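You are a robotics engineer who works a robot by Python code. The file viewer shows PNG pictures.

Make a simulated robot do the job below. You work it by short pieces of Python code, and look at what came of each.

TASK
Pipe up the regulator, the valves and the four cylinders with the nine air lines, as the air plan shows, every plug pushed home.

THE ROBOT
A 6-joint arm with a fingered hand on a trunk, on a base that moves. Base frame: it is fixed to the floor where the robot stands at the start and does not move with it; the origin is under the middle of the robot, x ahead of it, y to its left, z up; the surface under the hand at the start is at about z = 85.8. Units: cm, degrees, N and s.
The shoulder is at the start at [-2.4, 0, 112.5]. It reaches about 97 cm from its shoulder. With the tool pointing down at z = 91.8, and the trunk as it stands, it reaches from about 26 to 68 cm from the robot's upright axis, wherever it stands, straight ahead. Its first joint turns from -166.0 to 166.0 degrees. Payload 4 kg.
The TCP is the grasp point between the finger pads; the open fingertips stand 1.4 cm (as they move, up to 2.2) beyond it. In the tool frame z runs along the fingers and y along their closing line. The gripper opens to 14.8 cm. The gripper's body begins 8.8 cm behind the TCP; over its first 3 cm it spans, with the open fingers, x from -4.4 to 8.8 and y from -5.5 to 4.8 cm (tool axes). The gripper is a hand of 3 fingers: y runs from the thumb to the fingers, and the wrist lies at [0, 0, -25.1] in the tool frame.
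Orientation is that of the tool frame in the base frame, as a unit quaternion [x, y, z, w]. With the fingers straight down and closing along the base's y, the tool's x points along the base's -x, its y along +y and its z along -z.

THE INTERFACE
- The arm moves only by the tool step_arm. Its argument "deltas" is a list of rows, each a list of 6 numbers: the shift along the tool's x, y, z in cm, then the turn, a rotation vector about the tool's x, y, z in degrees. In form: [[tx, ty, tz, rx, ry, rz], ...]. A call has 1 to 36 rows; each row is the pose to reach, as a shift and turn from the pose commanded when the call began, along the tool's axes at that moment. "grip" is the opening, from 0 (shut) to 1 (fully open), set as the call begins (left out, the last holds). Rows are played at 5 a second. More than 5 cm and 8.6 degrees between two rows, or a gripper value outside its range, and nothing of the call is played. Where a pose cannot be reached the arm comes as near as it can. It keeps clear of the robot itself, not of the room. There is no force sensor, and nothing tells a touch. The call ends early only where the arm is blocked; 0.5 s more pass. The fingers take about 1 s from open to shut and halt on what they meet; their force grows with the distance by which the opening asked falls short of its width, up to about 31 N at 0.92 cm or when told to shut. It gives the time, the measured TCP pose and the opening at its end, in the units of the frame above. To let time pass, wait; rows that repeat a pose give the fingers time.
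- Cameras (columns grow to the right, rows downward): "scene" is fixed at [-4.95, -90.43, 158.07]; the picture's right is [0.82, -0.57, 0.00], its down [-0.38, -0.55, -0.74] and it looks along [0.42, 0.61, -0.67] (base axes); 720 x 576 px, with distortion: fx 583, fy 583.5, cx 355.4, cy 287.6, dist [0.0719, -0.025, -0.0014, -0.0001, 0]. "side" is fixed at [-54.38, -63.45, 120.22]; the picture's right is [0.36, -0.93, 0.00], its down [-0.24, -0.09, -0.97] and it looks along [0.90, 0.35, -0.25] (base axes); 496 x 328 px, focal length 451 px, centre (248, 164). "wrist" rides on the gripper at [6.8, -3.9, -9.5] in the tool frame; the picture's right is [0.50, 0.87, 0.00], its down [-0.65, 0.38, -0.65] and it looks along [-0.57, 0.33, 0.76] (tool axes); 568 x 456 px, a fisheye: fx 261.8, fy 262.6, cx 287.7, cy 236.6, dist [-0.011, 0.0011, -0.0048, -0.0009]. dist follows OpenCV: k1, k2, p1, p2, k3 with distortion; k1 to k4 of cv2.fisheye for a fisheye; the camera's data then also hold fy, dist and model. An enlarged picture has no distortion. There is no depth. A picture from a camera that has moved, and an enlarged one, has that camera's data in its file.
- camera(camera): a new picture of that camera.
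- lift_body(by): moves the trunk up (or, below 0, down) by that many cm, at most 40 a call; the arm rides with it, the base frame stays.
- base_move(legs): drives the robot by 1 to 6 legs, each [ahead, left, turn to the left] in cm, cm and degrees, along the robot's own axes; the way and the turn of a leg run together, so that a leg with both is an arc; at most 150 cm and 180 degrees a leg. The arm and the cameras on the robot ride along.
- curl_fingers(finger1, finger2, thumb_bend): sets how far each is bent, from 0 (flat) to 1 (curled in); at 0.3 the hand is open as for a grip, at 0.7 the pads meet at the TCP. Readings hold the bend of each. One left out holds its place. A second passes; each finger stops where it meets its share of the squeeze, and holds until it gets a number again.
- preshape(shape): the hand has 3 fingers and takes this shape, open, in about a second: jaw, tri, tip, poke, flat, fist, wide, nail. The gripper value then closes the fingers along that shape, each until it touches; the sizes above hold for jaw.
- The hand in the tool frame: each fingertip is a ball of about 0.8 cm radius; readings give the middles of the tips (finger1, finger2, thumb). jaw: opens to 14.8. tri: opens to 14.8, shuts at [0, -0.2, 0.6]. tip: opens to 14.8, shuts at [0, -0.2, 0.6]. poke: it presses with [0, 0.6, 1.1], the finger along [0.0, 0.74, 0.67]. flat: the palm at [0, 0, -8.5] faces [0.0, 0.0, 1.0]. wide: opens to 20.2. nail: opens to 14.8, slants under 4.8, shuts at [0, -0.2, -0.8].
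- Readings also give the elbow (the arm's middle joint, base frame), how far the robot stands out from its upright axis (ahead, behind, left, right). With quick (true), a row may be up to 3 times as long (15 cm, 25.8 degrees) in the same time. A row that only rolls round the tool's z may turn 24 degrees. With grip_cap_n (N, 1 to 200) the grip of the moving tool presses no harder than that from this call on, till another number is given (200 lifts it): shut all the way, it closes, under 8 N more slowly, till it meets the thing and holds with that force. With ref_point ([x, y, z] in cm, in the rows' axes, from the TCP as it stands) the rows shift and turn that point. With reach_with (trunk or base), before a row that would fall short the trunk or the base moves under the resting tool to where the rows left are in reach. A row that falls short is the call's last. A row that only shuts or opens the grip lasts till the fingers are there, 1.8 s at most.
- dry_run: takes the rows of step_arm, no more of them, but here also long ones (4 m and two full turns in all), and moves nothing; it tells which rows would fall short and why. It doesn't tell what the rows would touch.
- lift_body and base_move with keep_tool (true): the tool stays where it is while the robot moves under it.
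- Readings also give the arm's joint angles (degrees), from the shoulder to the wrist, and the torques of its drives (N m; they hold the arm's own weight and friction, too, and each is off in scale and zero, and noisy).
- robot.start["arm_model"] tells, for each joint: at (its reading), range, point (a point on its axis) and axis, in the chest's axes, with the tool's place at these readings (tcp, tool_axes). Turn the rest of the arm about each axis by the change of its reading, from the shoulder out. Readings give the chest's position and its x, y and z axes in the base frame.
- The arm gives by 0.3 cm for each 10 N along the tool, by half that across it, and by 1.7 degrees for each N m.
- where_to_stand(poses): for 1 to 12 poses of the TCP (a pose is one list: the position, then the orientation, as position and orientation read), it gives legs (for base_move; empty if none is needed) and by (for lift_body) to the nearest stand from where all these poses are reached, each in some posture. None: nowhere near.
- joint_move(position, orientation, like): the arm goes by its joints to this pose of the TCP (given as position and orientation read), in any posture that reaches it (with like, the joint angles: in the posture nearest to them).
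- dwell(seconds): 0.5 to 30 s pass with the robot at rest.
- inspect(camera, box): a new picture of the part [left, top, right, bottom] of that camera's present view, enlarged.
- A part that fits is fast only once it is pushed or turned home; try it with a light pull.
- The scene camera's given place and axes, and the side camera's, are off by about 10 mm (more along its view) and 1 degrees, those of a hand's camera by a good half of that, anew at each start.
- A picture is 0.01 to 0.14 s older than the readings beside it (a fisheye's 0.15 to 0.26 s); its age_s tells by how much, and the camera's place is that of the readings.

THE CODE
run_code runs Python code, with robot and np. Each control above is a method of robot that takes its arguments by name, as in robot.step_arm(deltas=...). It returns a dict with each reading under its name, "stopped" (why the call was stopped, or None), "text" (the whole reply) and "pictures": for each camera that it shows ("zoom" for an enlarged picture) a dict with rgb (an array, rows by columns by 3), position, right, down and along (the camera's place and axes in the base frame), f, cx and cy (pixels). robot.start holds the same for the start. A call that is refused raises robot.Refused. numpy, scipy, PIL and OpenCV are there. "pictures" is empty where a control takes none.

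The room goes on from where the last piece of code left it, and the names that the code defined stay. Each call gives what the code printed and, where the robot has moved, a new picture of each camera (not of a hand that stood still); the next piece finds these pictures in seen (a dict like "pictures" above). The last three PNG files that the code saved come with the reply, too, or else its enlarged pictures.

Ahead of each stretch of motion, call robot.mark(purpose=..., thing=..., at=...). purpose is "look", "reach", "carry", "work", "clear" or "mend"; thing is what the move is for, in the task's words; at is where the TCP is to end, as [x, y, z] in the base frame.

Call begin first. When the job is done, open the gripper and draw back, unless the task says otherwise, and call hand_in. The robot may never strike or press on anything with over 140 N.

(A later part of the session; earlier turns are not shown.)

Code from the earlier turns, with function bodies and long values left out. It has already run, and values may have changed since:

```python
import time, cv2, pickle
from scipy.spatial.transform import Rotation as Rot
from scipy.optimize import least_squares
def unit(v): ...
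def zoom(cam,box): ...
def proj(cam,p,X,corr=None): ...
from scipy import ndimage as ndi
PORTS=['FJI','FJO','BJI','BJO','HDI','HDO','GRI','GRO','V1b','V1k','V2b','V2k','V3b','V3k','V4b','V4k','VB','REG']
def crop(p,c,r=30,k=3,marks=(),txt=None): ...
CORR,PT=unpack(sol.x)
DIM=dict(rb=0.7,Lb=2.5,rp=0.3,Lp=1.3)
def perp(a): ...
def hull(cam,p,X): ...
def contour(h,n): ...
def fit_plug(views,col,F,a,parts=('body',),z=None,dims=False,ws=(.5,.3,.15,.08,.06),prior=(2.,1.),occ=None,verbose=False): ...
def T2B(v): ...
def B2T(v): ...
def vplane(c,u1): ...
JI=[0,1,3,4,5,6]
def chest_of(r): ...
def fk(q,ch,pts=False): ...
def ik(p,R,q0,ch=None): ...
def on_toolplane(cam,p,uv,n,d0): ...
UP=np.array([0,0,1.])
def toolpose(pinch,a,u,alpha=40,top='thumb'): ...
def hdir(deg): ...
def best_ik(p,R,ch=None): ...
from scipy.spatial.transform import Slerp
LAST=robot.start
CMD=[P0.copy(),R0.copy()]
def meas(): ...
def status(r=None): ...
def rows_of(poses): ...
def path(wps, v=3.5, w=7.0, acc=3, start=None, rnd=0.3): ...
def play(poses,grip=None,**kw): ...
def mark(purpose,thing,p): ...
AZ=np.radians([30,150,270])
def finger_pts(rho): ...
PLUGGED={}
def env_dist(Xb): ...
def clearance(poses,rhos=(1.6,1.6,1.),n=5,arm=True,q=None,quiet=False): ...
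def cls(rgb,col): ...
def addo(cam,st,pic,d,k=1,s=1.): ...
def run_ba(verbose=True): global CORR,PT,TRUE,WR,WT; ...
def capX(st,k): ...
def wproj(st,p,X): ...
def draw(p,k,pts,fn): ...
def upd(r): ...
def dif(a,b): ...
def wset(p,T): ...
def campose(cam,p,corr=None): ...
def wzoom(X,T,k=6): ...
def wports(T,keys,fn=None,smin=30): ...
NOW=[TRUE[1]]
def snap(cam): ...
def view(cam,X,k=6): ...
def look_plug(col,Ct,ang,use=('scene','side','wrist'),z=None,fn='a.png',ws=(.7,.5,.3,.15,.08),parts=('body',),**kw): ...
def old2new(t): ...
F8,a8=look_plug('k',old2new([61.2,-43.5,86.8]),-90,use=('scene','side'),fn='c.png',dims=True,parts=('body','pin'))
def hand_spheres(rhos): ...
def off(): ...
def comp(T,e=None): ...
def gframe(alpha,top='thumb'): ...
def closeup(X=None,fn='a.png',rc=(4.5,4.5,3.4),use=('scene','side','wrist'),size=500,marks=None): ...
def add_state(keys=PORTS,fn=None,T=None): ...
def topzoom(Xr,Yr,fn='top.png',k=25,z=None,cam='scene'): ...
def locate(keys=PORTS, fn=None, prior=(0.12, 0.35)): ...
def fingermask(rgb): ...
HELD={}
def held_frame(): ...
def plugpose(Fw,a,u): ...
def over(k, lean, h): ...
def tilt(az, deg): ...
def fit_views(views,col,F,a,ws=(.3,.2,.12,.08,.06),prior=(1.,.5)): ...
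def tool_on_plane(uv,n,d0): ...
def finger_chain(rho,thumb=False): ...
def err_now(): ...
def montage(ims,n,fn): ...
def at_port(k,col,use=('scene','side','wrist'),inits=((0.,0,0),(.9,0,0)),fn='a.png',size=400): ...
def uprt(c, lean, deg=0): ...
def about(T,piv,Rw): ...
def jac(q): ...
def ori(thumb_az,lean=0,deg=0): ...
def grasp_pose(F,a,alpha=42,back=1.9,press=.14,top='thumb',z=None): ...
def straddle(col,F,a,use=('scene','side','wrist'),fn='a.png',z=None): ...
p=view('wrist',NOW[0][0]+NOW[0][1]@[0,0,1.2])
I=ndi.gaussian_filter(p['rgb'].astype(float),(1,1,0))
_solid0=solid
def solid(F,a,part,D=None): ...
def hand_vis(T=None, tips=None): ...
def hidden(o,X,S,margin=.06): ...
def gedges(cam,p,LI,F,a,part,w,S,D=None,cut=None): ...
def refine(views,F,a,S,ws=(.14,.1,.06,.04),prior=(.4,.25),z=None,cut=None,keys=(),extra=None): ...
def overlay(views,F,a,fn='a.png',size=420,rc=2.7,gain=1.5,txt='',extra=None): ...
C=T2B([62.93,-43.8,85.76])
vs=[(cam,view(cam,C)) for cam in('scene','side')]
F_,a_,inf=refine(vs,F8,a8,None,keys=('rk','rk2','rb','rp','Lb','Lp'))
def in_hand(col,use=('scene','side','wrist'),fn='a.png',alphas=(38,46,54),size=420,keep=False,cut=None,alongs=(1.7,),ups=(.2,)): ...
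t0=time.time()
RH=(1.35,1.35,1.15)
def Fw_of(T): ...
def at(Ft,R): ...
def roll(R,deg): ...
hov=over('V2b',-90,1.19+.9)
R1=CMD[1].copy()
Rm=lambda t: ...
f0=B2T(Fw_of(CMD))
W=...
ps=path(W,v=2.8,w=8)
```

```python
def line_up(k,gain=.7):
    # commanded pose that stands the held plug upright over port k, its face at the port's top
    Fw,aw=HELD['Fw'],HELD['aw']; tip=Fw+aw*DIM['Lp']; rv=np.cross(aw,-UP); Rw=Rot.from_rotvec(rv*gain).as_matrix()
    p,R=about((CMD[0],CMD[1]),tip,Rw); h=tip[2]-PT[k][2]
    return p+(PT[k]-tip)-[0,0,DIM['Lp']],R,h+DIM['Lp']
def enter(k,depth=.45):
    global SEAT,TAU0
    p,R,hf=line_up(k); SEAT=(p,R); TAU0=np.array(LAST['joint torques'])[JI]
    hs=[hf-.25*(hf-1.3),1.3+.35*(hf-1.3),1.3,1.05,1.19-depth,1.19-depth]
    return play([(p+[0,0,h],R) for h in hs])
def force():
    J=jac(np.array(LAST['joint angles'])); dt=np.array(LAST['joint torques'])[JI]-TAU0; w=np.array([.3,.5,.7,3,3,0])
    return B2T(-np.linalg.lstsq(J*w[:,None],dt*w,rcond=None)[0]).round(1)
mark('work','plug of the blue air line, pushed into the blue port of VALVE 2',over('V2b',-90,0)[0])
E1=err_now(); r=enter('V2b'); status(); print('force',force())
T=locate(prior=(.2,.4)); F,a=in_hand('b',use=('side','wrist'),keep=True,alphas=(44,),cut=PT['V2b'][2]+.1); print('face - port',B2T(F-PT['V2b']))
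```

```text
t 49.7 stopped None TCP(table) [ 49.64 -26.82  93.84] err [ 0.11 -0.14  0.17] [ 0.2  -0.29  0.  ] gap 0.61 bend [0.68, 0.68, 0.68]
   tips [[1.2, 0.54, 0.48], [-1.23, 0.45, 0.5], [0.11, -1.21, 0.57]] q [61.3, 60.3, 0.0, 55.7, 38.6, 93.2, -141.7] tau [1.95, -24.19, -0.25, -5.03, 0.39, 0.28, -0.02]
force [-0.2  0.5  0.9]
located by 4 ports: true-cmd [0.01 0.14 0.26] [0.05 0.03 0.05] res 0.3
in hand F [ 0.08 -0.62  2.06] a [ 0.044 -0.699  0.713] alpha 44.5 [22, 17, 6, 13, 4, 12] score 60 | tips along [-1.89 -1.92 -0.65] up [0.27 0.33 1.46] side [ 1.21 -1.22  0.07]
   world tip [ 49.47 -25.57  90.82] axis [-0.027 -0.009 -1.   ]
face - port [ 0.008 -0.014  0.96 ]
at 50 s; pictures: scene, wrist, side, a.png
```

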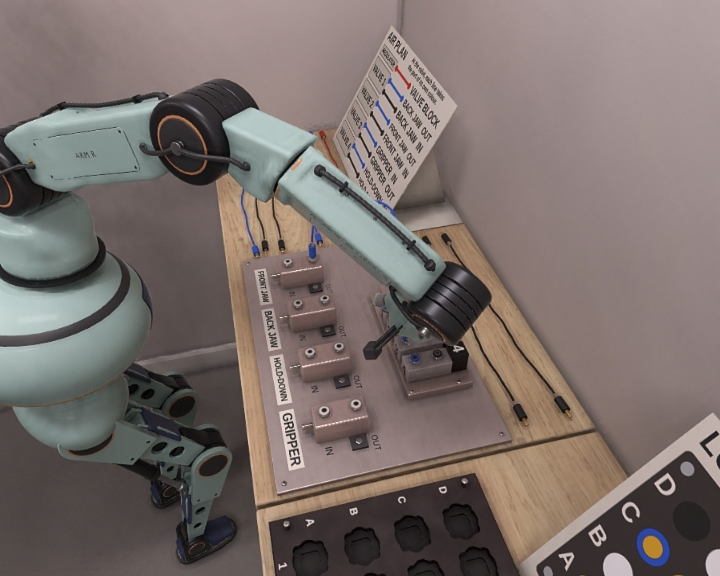

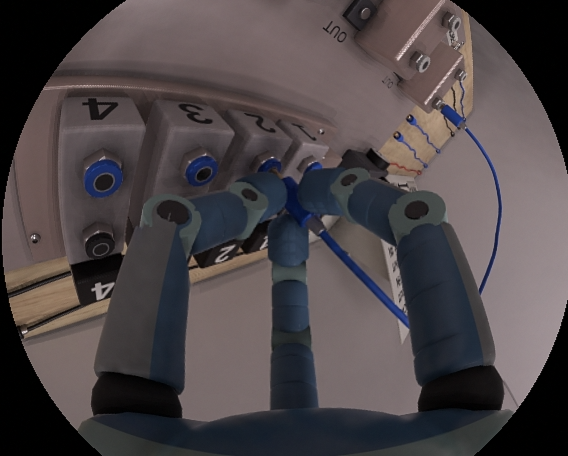

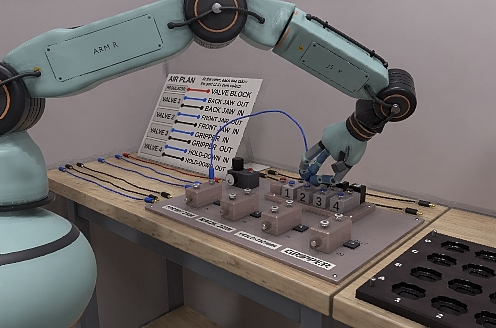

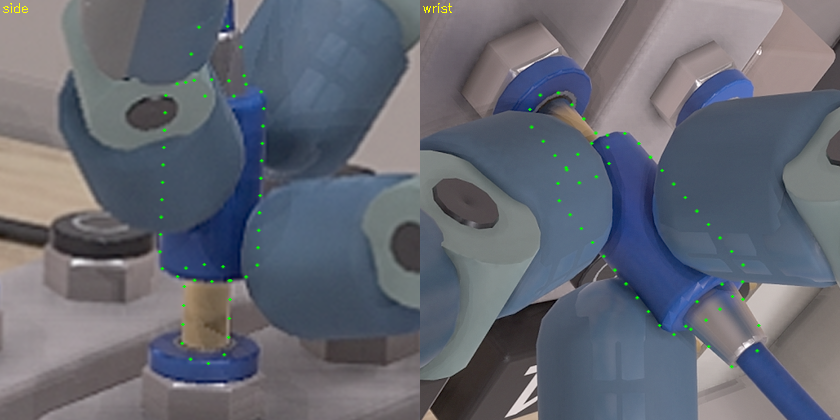

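```python
p,R=SEAT
r=play([(p+[0,0,h],R) for h in(.45,.15,-.15,-.15)]); status(); print('force',force())
T=locate(prior=(.4,.4)); F,a=in_hand('b',use=('side','wrist'),keep=True,alphas=(44,),alongs=(1.9,1.5,1.1),cut=PT['V2b'][2]+.1); print('face - port',B2T(F-PT['V2b']))
```

```text
t 50.5 stopped None TCP(table) [ 49.79 -26.75  93.03] err [ 0.26 -0.07  0.25] [ 0.34 -0.22 -0.11] gap 0.67 bend [0.68, 0.68, 0.68]
   tips [[1.11, 0.59, 0.54], [-1.15, 0.51, 0.51], [0.11, -1.21, 0.57]] q [61.2, 61.4, 0.0, 54.9, 38.7, 93.0, -141.8] tau [0.7, -22.49, -0.29, -4.07, 0.25, -0.32, -0.06]
force [-1.3 -0.4  4.9]
located by 4 ports: true-cmd [0.07 0.09 0.5 ] [0.24 0.02 0.09] res 0.4
in hand F [ 0.   -0.33  2.06] a [ 0.037 -0.7    0.713] alpha 44.5 [20, 5, 5, 11, 1, 12] score 41 | tips along [-1.69 -1.74 -0.44] up [0.41 0.49 1.67] side [ 1.17 -1.09  0.13]
   world tip [ 49.61 -25.4   90.38] axis [-0.02  -0.007 -1.   ]
face - port [0.136 0.154 0.518]
at 51 s; pictures: scene, wrist, side, a.png
```

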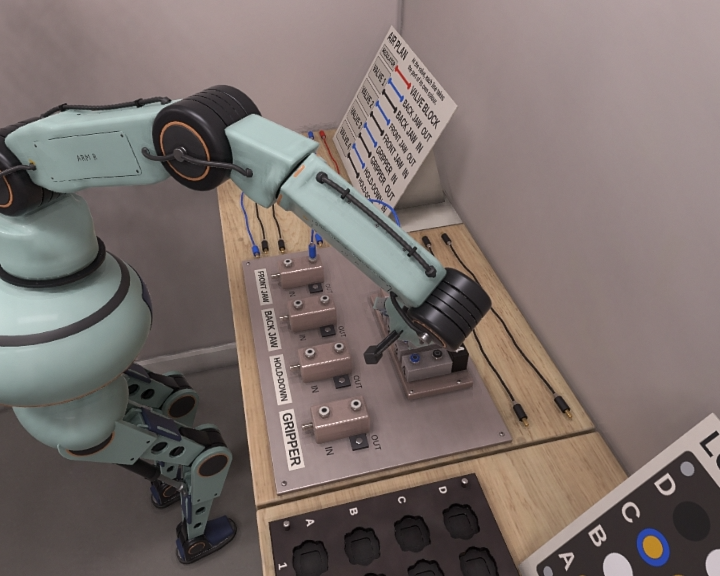

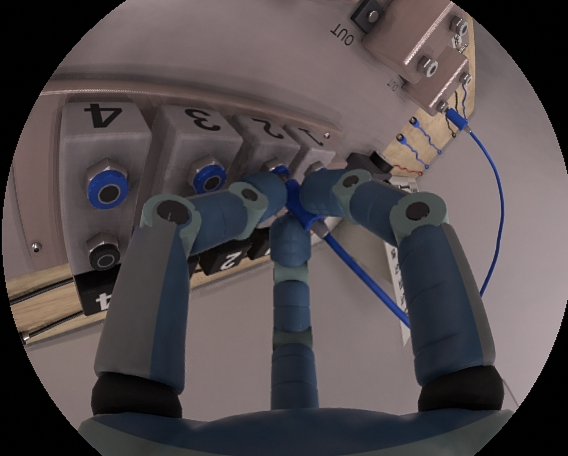

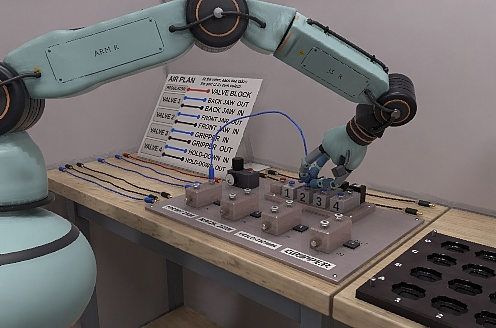

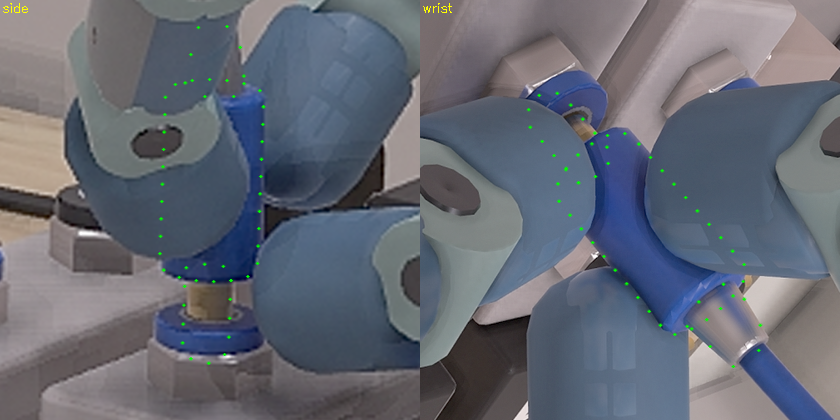

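```python
def regrip(k,col,hf,lean,deg=7,gap=2.5,use=('side','wrist'),thumb_az=None,check=False):
    global E1
    c=PT[k]+[0,0,hf+1.5]; R=ori(lean if thumb_az is None else thumb_az,lean,deg); e=(E1[0]*[.6,.6,0],np.eye(3))
    g=comp((c-R[:,2]*.6,R),e); ps=path([(CMD[0]+(g[0]-CMD[0])*[.35,.35,.6],Slerp([0,1],Rot.from_matrix([CMD[1],g[1]]))(.35).as_matrix()),g],v=1.,w=8,acc=1.5)
    rho=.8+gap/2; b,_=clearance(ps,(rho,)*3,n=3)
    if check: return
    r=play(ps+[g],grip=gap/14.8); E1=e; T=locate(prior=(.2,.4))
    F,a=standing(k,col,(hf,hf+.25,hf-.25),use)
    d=(F-a*1.5)-(T[0]+T[1][:,2]*.6); print('   hand off the barrel by',B2T(d).round(2)); return F,a,d
def standing(k,col,hs=(0.,),use=('scene','side','wrist'),fn='a.png',size=330,hand=True):
    X=PT[k]+[0,0,1.5]; views=[(cam,view(cam,X,6 if cam!='wrist' else 4.5)) for cam in use]; best=None; S=hand_vis() if hand else None
    def extra(F1,a1): q=F1+a1*((F1[2]-PT[k][2]+.3)/-a1[2])-PT[k]; return q[:2]/.04
    for h in hs:
        F,a,inf=refine(views,PT[k]+[0,0,h],-UP,S,ws=(.22,.14,.08,.05),cut=PT[k][2]+.12 if h>.3 else PT[k][2]-.1,extra=extra,prior=(.5,.1))
        if best is None or inf['score']>best[0]: best=(inf['score'],F,a,inf)
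    sc,F,a,inf=best; print(k,'face - port',B2T(F-PT[k]).round(2),'axis',B2T(a).round(3),inf['n'],'score %.0f'%sc)
    if fn: overlay(views,F,a,fn,size,txt=k)
    return F,a
mark('work','plug of the blue air line, pushed home in the blue port of VALVE 2',PT['V2b']+[0,0,2])
F,a,d=regrip('V2b','b',.5,-90); status()
```

```text
7 rows; clear: [(-0.45, 'portV3b', 'f2_2', 0), (0.06, 'valves', 'f2_0', 0), (0.56, 'portV4b', 'f2_8', 0)]
   ik err 0.00 qmin [  50.   40.    0.   57.   14.   57. -142.] qmax [  61.   60.    0.   82.   37.   91. -127.] max step 7.0 end [  50.   40.    0.   82.   14.   57. -127.]
located by 7 ports: true-cmd [0.06 0.17 0.11] [ 1.59 -0.23  0.15] res 0.7
V2b face - port [-0.06 -0.01  0.56] axis [-0.032 -0.048 -0.998] [62, 11, 12, 63, 0, 7] score 117
   hand off the barrel by [-0.08  0.01 -0.06]
t 52.2 stopped None TCP(table) [ 49.5  -25.7   93.75] err [-0.    0.05  0.1 ] [-0.06 -0.36  0.33] gap 2.48 bend [0.63, 0.63, 0.64]
   tips [[1.78, 1.1, 0.48], [-1.83, 1.05, 0.5], [0.06, -2.0, 0.6]] q [50.4, 39.7, 0.0, 82.9, 14.6, 56.5, -127.9] tau [1.05, -22.12, -0.18, -4.24, 0.06, -0.05, 0.0]
at 52 s; pictures: scene, wrist, side, a.png
```

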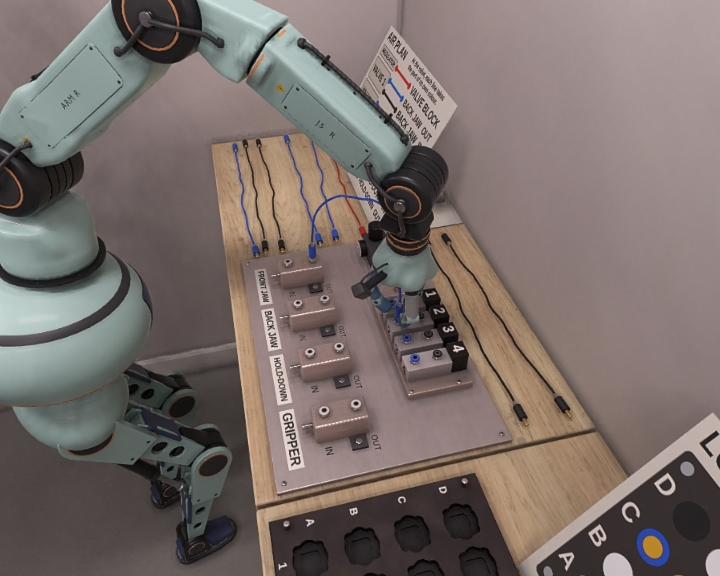

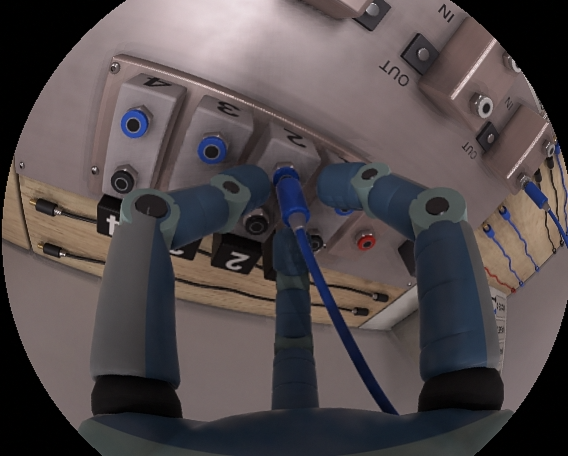

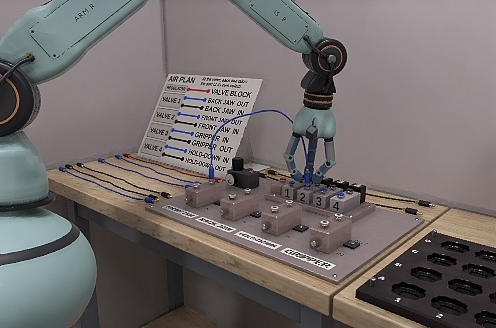

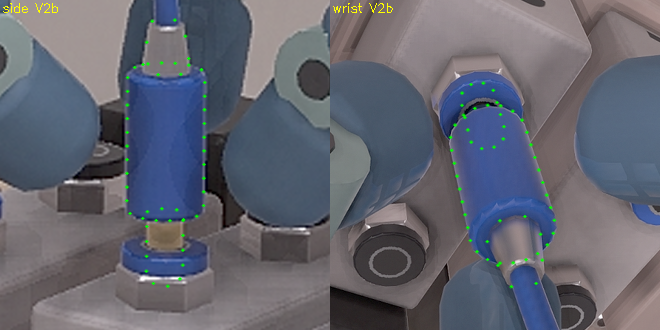

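```python
def push_home(k,col,F,a,d,over_=.62,use=('side','wrist')):
    global SEAT,TAU0
    T=NOW[0]; hf=F[2]-PT[k][2]; c=F-a*1.5; p0=CMD[0]+d*[1,1,0]; R=CMD[1].copy(); back=(PT[k]-c)*[1,1,0]; TAU0=np.array(LAST['joint torques'])[JI]
    play([(p0,R)]*2,grip=0); tot=hf+.07+over_; n=int(np.ceil(tot/.33))
    play([(p0+back*.6,R)]+[(p0+back-[0,0,tot*(i+1)/n],R) for i in range(n)]+[(p0+back-[0,0,tot],R)]*2); SEAT=(p0+back-[0,0,hf+.07],R)
    print('   push force',force(),'tips',LAST['fingertips']); T=locate(prior=(.6,.5)); return standing(k,col,(-.07,.15),use)
F,a=push_home('V2b','b',F,a,d); status()
```

```text
push force [ 0.7 -2.8 10.3] tips [[0.98, 0.59, 0.51], [-0.95, 0.59, 0.6], [0.01, -0.91, 0.45]]
located by 5 ports: true-cmd [0.05 0.06 0.64] [-0.15 -0.2   0.15] res 0.5
V2b face - port [-0.   -0.04  0.06] axis [-0.032 -0.069 -0.997] [15, 0, 13, 20, 0, 7] score 38
t 55.1 stopped None TCP(table) [ 49.43 -25.82  92.95] err [-0.01 -0.01  0.55] [-0.19 -0.25  0.11] gap 0.67 bend [0.69, 0.68, 0.68]
   tips [[0.98, 0.59, 0.51], [-0.95, 0.59, 0.6], [0.01, -0.91, 0.45]] q [50.3, 40.4, 0.0, 82.9, 14.5, 55.8, -127.9] tau [-0.7, -15.58, -0.21, -0.95, 0.23, 0.37, -0.05]
at 55 s; pictures: scene, wrist, side, a.png
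```

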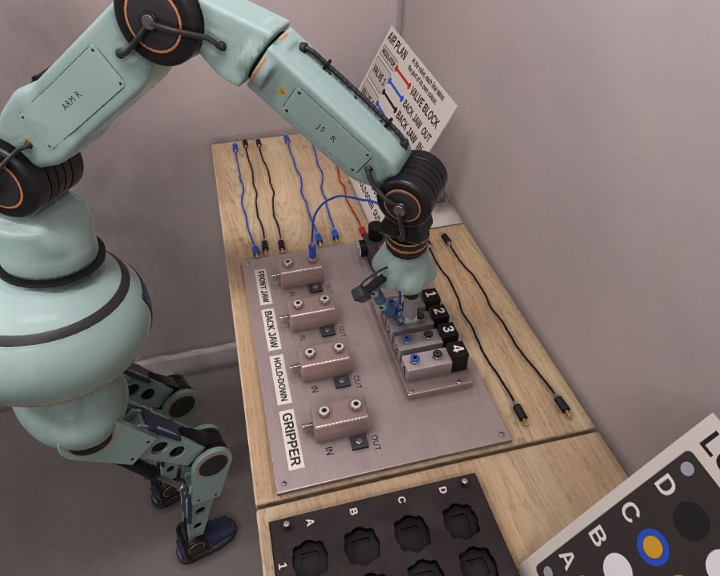

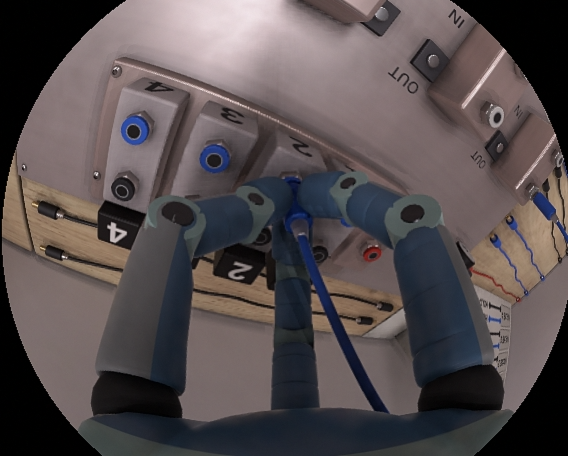

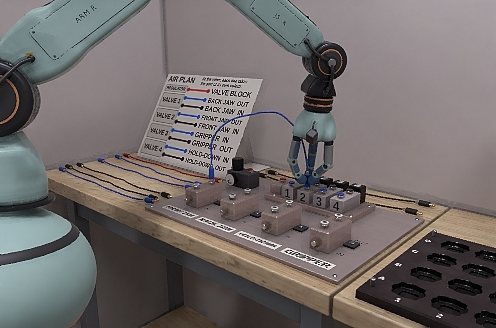

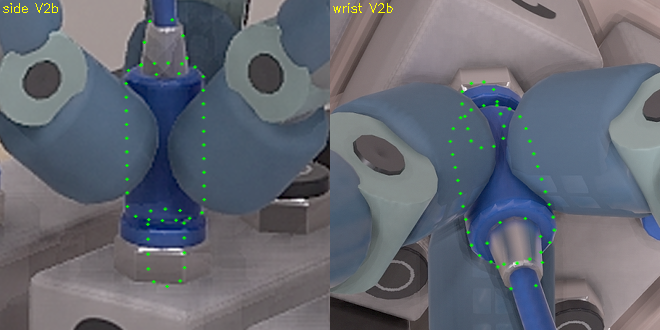

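```python
p,R=SEAT
r=play([(p-[0,0,h],R) for h in(.85,1.1,1.1,1.1)]); print('force',force(),LAST['fingertips'])
T=locate(prior=(.9,.5)); F,a=standing('V2b','b',(-.07,.1),('side','wrist'))
r=play([(p+[0,0,h],R) for h in(-.4,.3,.3,.3)]); print('force',force(),LAST['fingertips'])
T=locate(prior=(.9,.5)); F,a=standing('V2b','b',(-.07,.1),('side','wrist'),fn='b.png')
```

```text
force [ 0.4 -2.8 18.7] [[0.98, 0.59, 0.51], [-0.95, 0.59, 0.6], [0.01, -0.91, 0.45]]
located by 1 ports: true-cmd [-0.17  0.02  0.  ] [-0.    0.    0.02] res 0.0
V2b face - port [-0.11  0.05  0.06] axis [ 0.068  0.056 -0.996] [16, 0, 12, 17, 0, 5] score 18
force [ -0.1  -2.6 -10.8] [[1.0, 0.48, 0.46], [-0.95, 0.59, 0.6], [0.01, -0.91, 0.45]]
located by 9 ports: true-cmd [ 0.07  0.07 -0.26] [0.02 0.16 0.16] res 6.9
V2b face - port [-0.04 -0.    0.03] axis [-0.029 -0.031 -0.999] [17, 0, 12, 17, 0, 7] score 35
at 57 s; pictures: scene, wrist, side, a.png, b.png
```

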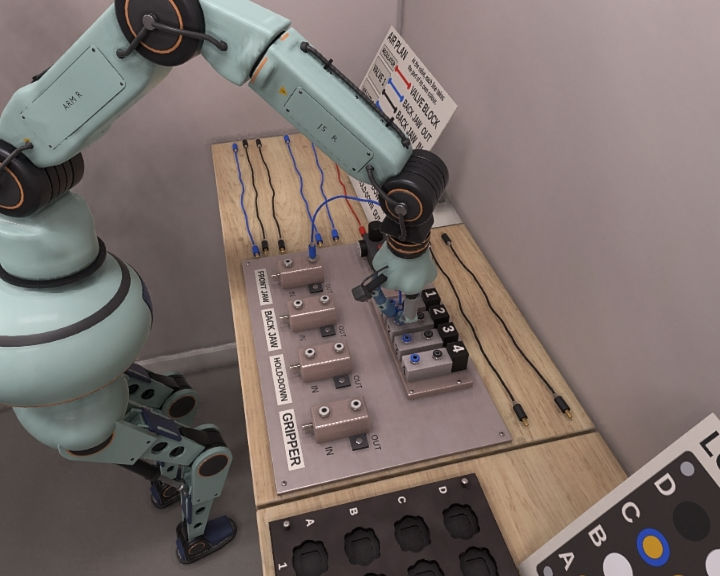

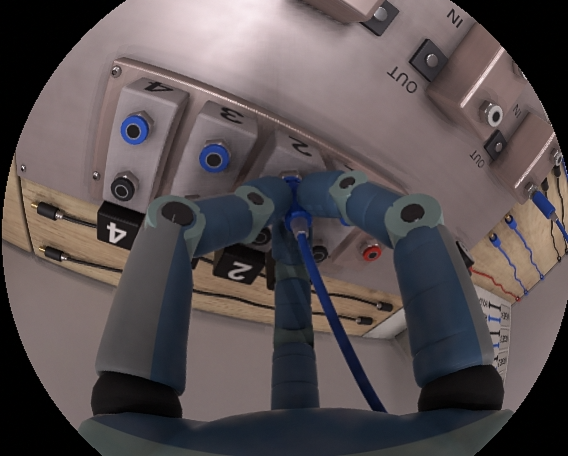

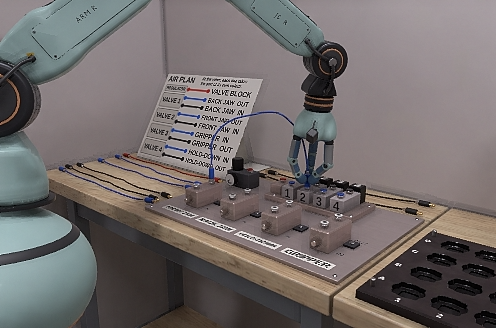

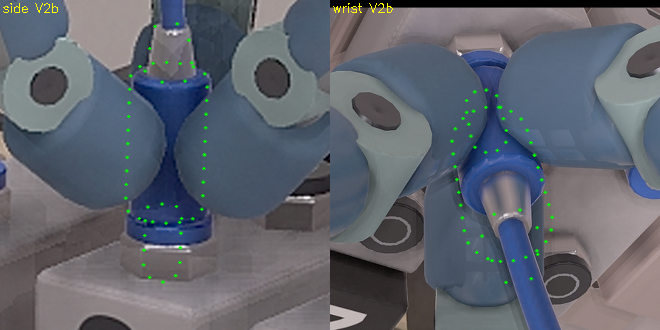

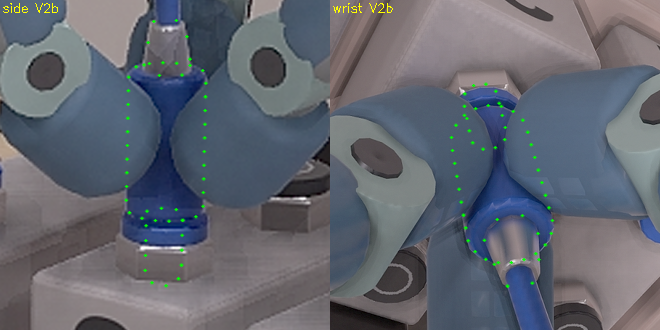

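```python
def locate(keys=PORTS,fn=None,prior=(.15,.4),loaded=False,quiet=False):
    m=meas(); T0=(CMD[0]+E1[0],E1[1]@CMD[1]); 
    T0=(m[0],m[1]) if loaded else ((T0[0]+m[0])/2,T0[1])
    o_=wports(T0,[k for k in keys if k not in PLUGGED],fn)
    def mk(x): return T0[0]+x[3:],Rot.from_rotvec(x[:3]).as_matrix()@T0[1]
    def f(x):
        T=mk(x); e=np.concatenate([(proj('wrist',wset(p,T),PT[k])[0]-c)/.5 for k,(p,c) in o_.items()]+[np.zeros(0)])
        return np.r_[np.sign(e)*c_*np.sqrt(np.log1p((e/c_)**2)),x[3:]/prior[0],x[:3]/np.radians(prior[1])]
    x=np.zeros(6)
    for c_ in(40,10,3): s=least_squares(f,x,x_scale=[.001]*3+[.05]*3); x=s.x
    T=mk(s.x); NOW[0]=T
    if not quiet: print('located by',len(o_),'ports: true-cmd',B2T(T[0]-CMD[0]).round(2),np.degrees(B2T(Rot.from_matrix(T[1]@CMD[1].T).as_rotvec())).round(2),'res',np.abs(s.fun[:2*len(o_)]).max().round(1) if o_ else None)
    return T
F,a=standing('FJO','b',(-.07,.1),('scene','side'),hand=False,size=500)
ims=[]
for k in('FJO','V2b'):
    p=view('side',PT[k]+[0,0,1]); c=proj('side',p,PT[k]+[0,0,1.2])[0]; o,Rc=campose('side',p); r=2.2*p['f']/((PT[k]-o)@Rc)[2]
    F0=PT[k]+[0,0,-.05]
    ims.append(crop({**p,'rgb':np.clip(255*(p['rgb']/255.)**(1/1.6),0,255).astype(np.uint8)},c,r=r,k=400/r,marks=[(contour(hull('side',p,solid(F0,-UP,'body')),40)[0],(0,255,0))],txt=k))
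montage(ims,2,'b.png')
```

```text
FJO face - port [0.04 0.01 0.29] axis [-0.002 -0.003 -1.   ] [62, 0, 5, 62, 4, 12] score 120
at 57 s; pictures: a.png, b.png
```

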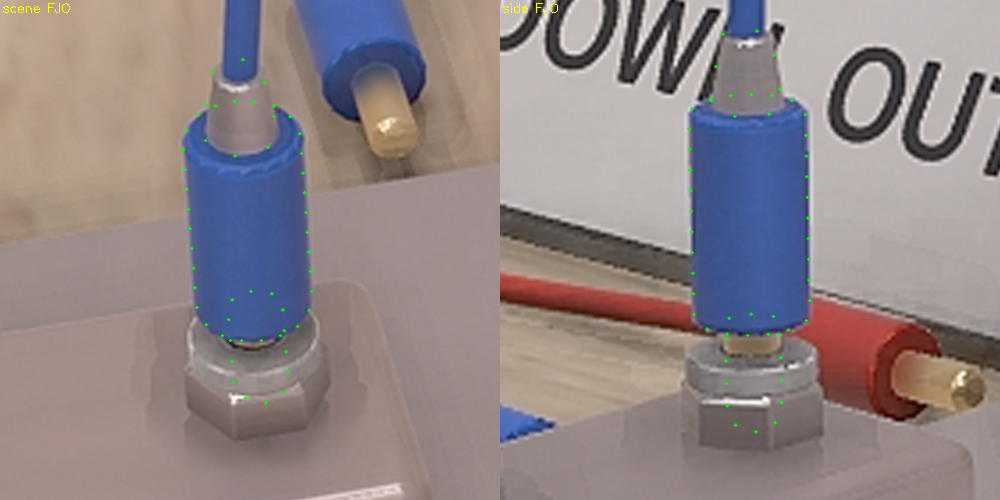

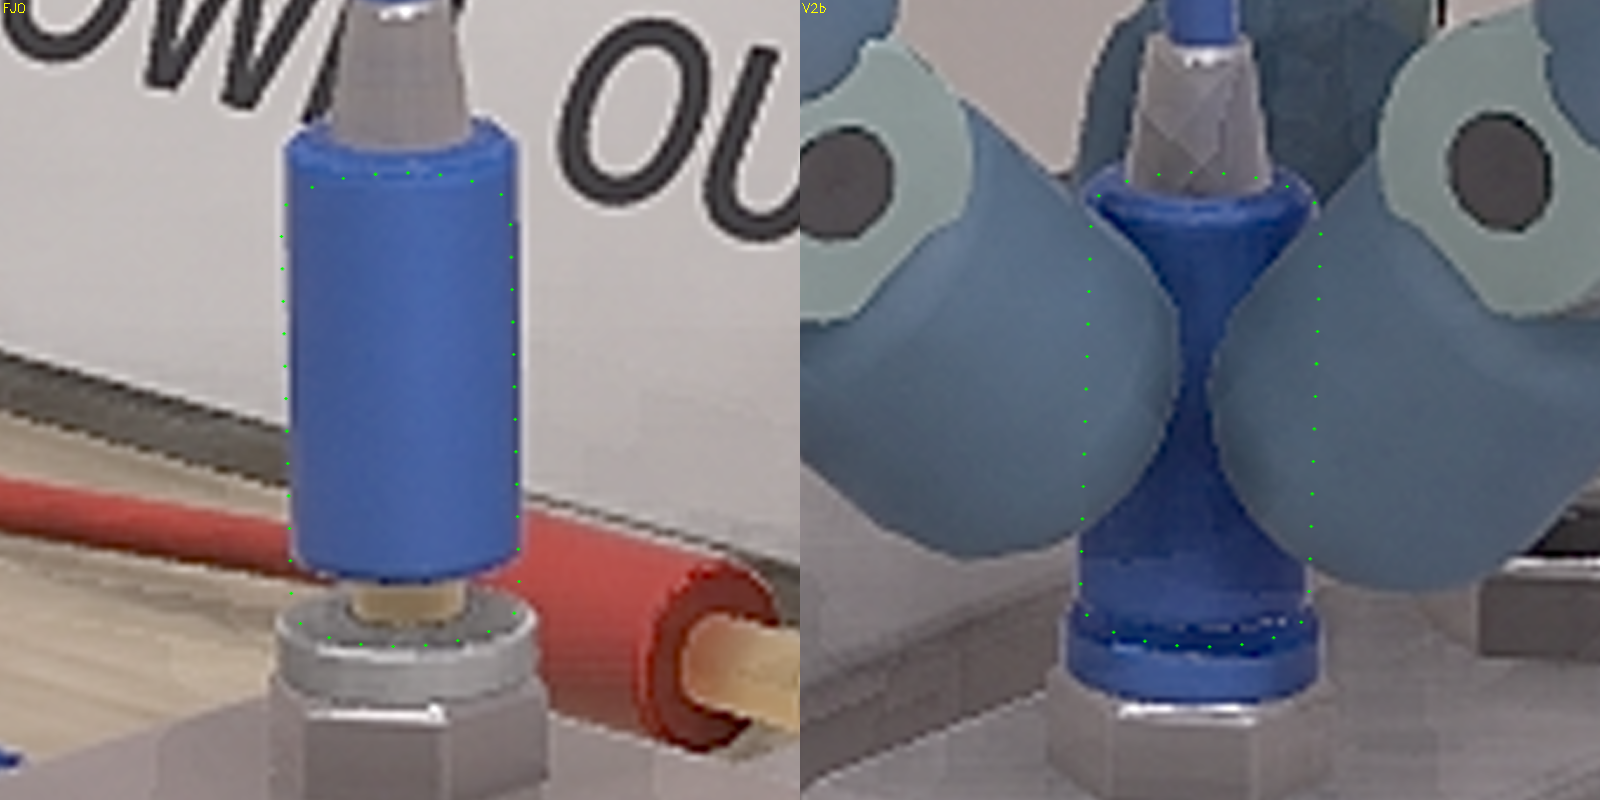

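```python
def release(k,gap=3.0,rows=3):
    p,R=SEAT; play([(p-[0,0,.45],R),(p-[0,0,.15],R)]); r=play([(p-[0,0,.1],R)]*rows,grip=gap/14.8); return r
p,R=SEAT
r=play([(p-[0,0,h],R) for h in(.2,.7,1.1,1.1,1.1)]); print('force',force())
mark('clear','plug in the blue port of VALVE 2',p); release('V2b'); status(); PLUGGED['V2b']='b'
T=locate(); F,a=standing('V2b','b',(-.07,.1),('side','wrist'),size=450)
from scipy.optimize import minimize
def elastica(A,B,L=38.6,n=24):
    A=A+[0,0,3.1]; B=B+[0,0,3.1]; e=unit((B-A)*[1,1,0]); d=(B-A)@e; dz=B[2]-A[2]; l=L/n
    t0=np.linspace(np.pi/2,-np.pi/2,n); E=lambda t:(np.diff(np.r_[np.pi/2,t,-np.pi/2])**2).sum()
    s=minimize(E,t0,constraints=[dict(type='eq',fun=lambda t:[l*np.cos(t).sum()-d,l*np.sin(t).sum()-dz])],method='SLSQP',options=dict(maxiter=200))
    return A+np.outer(np.r_[0,np.cumsum(np.cos(s.x))*l],e)+np.outer(np.r_[0,np.cumsum(np.sin(s.x))*l],UP)
CORDS={'V2b':elastica(PT['FJO'],PT['V2b'])}; print(CORDS['V2b'][:,2].max())
def cordview(fn='b.png',boxes=([150,70,370,215],[250,130,490,400])):
    ims=[]
    for cam,b in zip(('side','scene'),boxes):
        p=zoom(cam,b); k=880/p['rgb'].shape[1]; im=cv2.resize(p['rgb'],None,fx=k,fy=k,interpolation=cv2.INTER_CUBIC)
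        for c in CORDS.values():
            for q in proj(cam,p,c): cv2.circle(im,(int(q[0]*k),int(q[1]*k)),2,(0,255,0),-1)
        ims.append(im)
    montage(ims,2,fn)
cordview()
```

```text
force [-0.5 -1.9 15.7]
t 60.1 stopped None TCP(table) [ 49.37 -25.79  92.94] err [-0.06  0.02  0.02] [ 0.01 -0.11  0.23] gap 3.0 bend [0.62, 0.62, 0.62]
   tips [[2.08, 1.2, 0.61], [-1.95, 1.21, 0.63], [-0.05, -2.39, 0.69]] q [50.4, 40.3, 0.0, 83.0, 14.5, 56.1, -128.0] tau [1.39, -21.86, -0.36, -4.69, 0.07, -0.02, -0.01]
located by 6 ports: true-cmd [-0.11  0.1   0.07] [-0.02  0.04  0.16] res 0.8
V2b face - port [-0.08 -0.06  0.02] axis [-0.01  -0.026 -1.   ] [62, 0, 12, 62, 0, 6] score 103
107.56879321013643
at 60 s; pictures: scene, wrist, side, a.png, b.png
```

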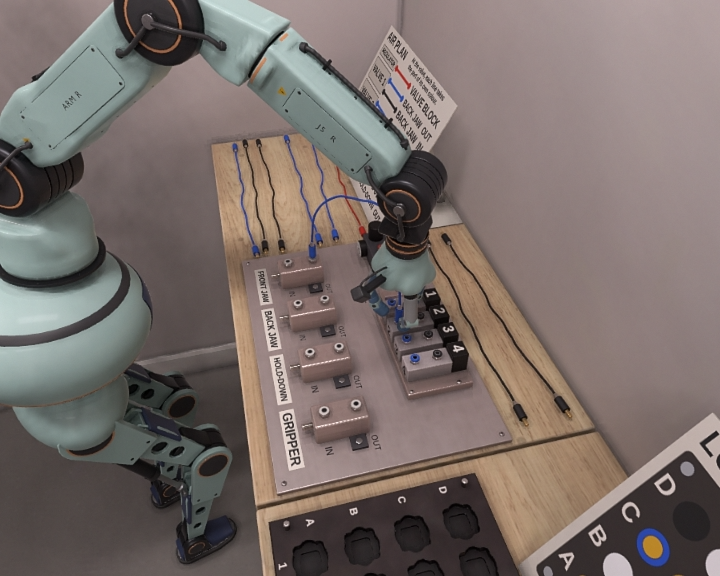

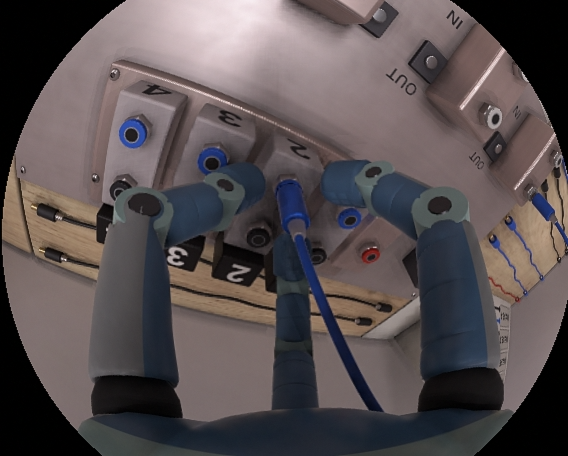

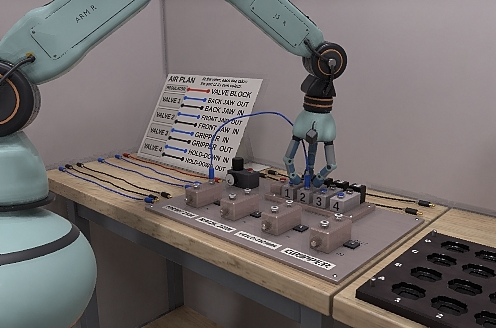

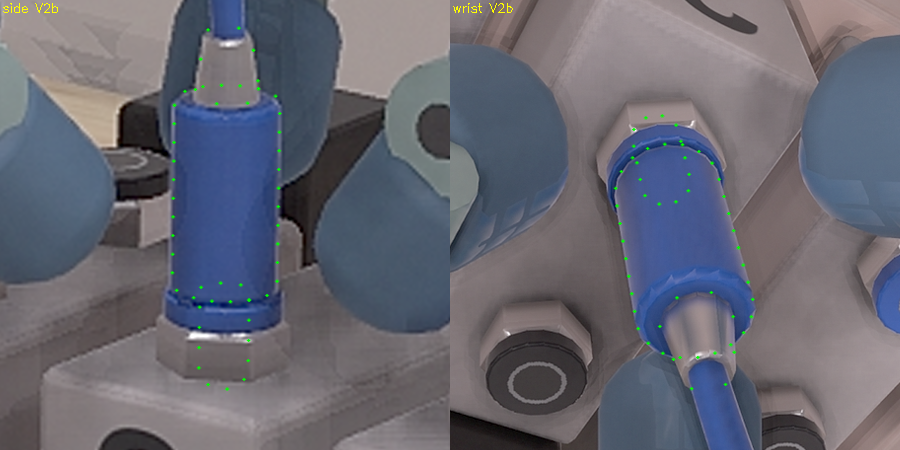

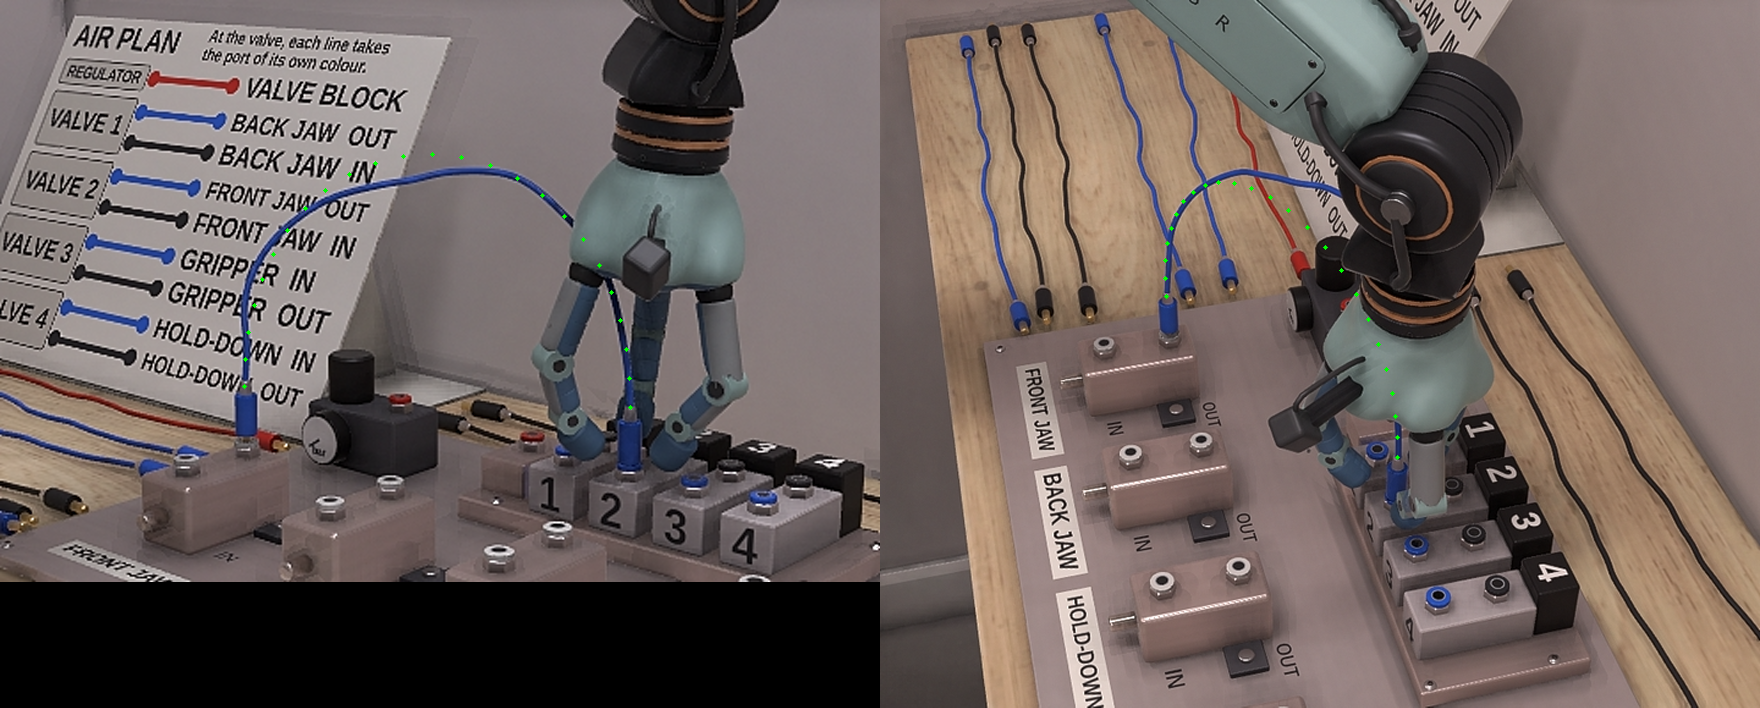

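```python
_env0=env_dist
def env_dist(Xb):
    out=_env0(Xb)
    for k,c in CORDS.items():
        cc=np.vstack([c,(c[1:]+c[:-1])/2]); out['cord'+k]=np.linalg.norm(Xb[:,None]-cc[None],axis=2).min(1)-.2
    return out
def tcp(t,R): return T2B(t),R
k='FJO'; c=PT[k]+[0,0,.29+1.5]; R=ori(-121,-61,0); g=(c-R[:,2]*.6,R); c0=B2T(CMD[0])
W=[tcp(c0+[.2,-1.3,2.6],CMD[1]),tcp([47,-30.5,99],ori(-95,-90,4)),tcp([36,-24,100],ori(-105)),tcp([29.5,-10,100],ori(-118)),tcp([32.5,.2,97],R),(g[0]+hdir(119)*3.2+[0,0,.6],R),g]
ps=path(W,v=3.2,w=8); clearance(ps,(2.3,)*3,n=6)
mark('mend','plug of the blue air line in FRONT JAW OUT, to reseat it',g[0])
r=play(ps+[g]); status(); E1=(np.zeros(3),np.eye(3)); T=locate()
F,a=standing('FJO','b',(.29,),('side','wrist')); d=(F-a*1.5)-(T[0]+T[1][:,2]*.6); print(B2T(d))
```

```text
22 rows; clear: [(-1.94, 'cordV2b', 'palm', 21), (0.64, 'plugFJO', 'f2_0', 20), (0.7, 'plugV2b', 'f0_0', 0), (0.85, 'portV3b', 'f2_0', 0), (1.32, 'portV2k', 'f1_0', 0), (1.45, 'portFJO', 'f2_0', 20)]
   ik err 0.00 qmin [  21.    0.    0.   79.    5.   33. -128.] qmax [ 56.  40.   0. 135.  14.  62. -62.] max step 8.0 end [ 30.  18.   0. 122.   7.  34. -73.]
t 65.0 stopped None TCP(table) [38.72 -6.3  93.3 ] err [-0.11  0.11 -0.03] [ 0.08 -0.35  0.28] gap 2.99 bend [0.62, 0.62, 0.62]
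   tips [[2.08, 1.2, 0.61], [-1.95, 1.21, 0.63], [-0.05, -2.39, 0.69]] q [29.6, 17.9, 0.0, 121.9, 7.1, 33.6, -73.5] tau [0.12, -15.45, -0.24, -3.14, -0.06, -0.12, 0.02]
located by 8 ports: true-cmd [-0.15  0.14 -0.04] [ 0.2  -0.11  0.3 ] res 0.5
FJO face - port [ 0.01 -0.02  0.28] axis [-0.024 -0.017 -1.   ] [13, 2, 0, 62, 0, 5] score 56
[ 0.197 -0.133  0.028]
at 65 s; pictures: scene, wrist, side, a.png
```

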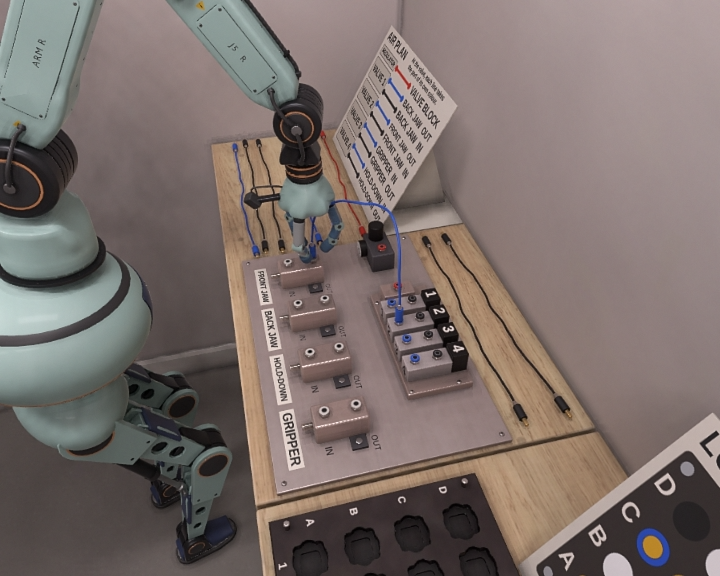

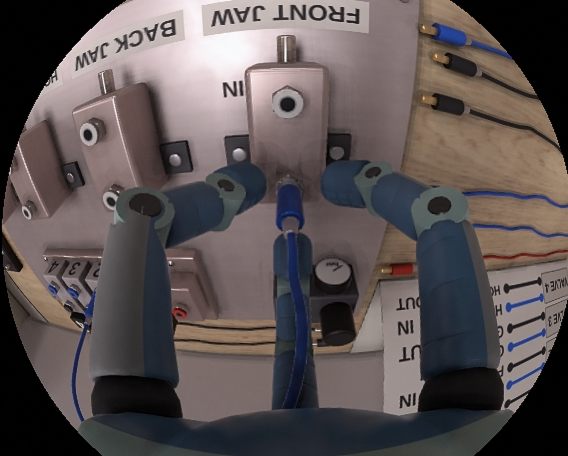

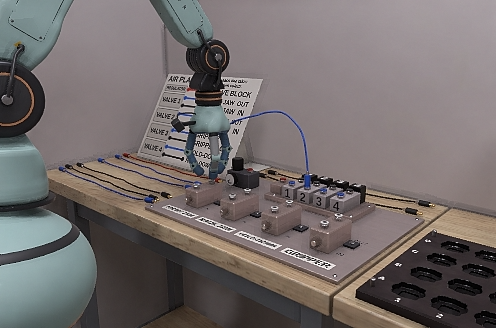

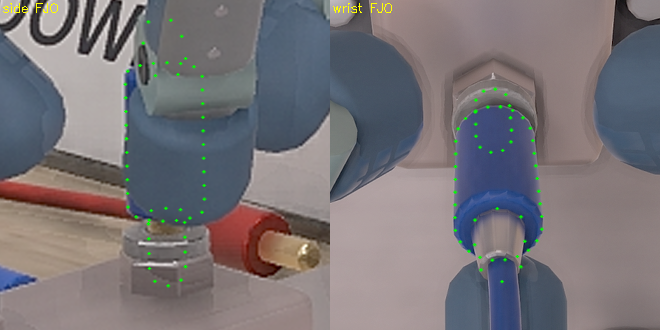

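```python
def push_home(k,col,F,a,d,over_=1.0,use=('side','wrist'),gap=3.0,fmin=15):
    global SEAT,TAU0
    hf=F[2]-PT[k][2]; c=F-a*1.5; p0=CMD[0]+d*[1,1,0]; R=CMD[1].copy(); back=(PT[k]-c)*[1,1,0]; TAU0=np.array(LAST['joint torques'])[JI]
    play([(p0,R)]*2,grip=0); tot=hf+over_; n=int(np.ceil(tot/.36))
    play([(p0+back*.6,R)]+[(p0+back-[0,0,tot*(i+1)/n],R) for i in range(n)]+[(p0+back-[0,0,tot],R)]); SEAT=(p0+back-[0,0,hf],R)
    f=force(); print('   push force',f,'tips',LAST['fingertips'])
    if f[2]<fmin:
        play([(CMD[0]-[0,0,.35],R)]*2); print('   more:',force(),LAST['fingertips'])
    release(k,gap); PLUGGED[k]=col; T=locate(quiet=True); return standing(k,col,(0.,.2),use,size=400)
F,a=push_home('FJO','b',F,a,d,over_=.85); status()
```

```text
push force [-1.7  1.3 14. ] tips [[0.9, 0.62, 0.65], [-0.9, 0.61, 0.53], [0.03, -1.04, 0.53]]
   more: [-2.8  1.2 22.8] [[0.9, 0.62, 0.65], [-0.94, 0.45, 0.56], [0.03, -1.04, 0.53]]
FJO face - port [ 0.01 -0.02 -0.07] axis [-0.004  0.001 -1.   ] [31, 0, 6, 62, 0, 3] score 75
t 69.8 stopped None TCP(table) [38.84 -6.57 92.96] err [-0.14 -0.02  0.01] [ 0.08 -0.35  0.33] gap 3.06 bend [0.62, 0.62, 0.61]
   tips [[2.06, 1.17, 0.56], [-2.0, 1.01, 0.56], [-0.03, -2.33, 0.61]] q [29.7, 18.5, 0.0, 121.6, 7.1, 33.2, -73.6] tau [0.22, -14.93, -0.19, -3.12, 0.03, -0.06, -0.04]
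at 70 s; pictures: scene, wrist, side, a.png
```

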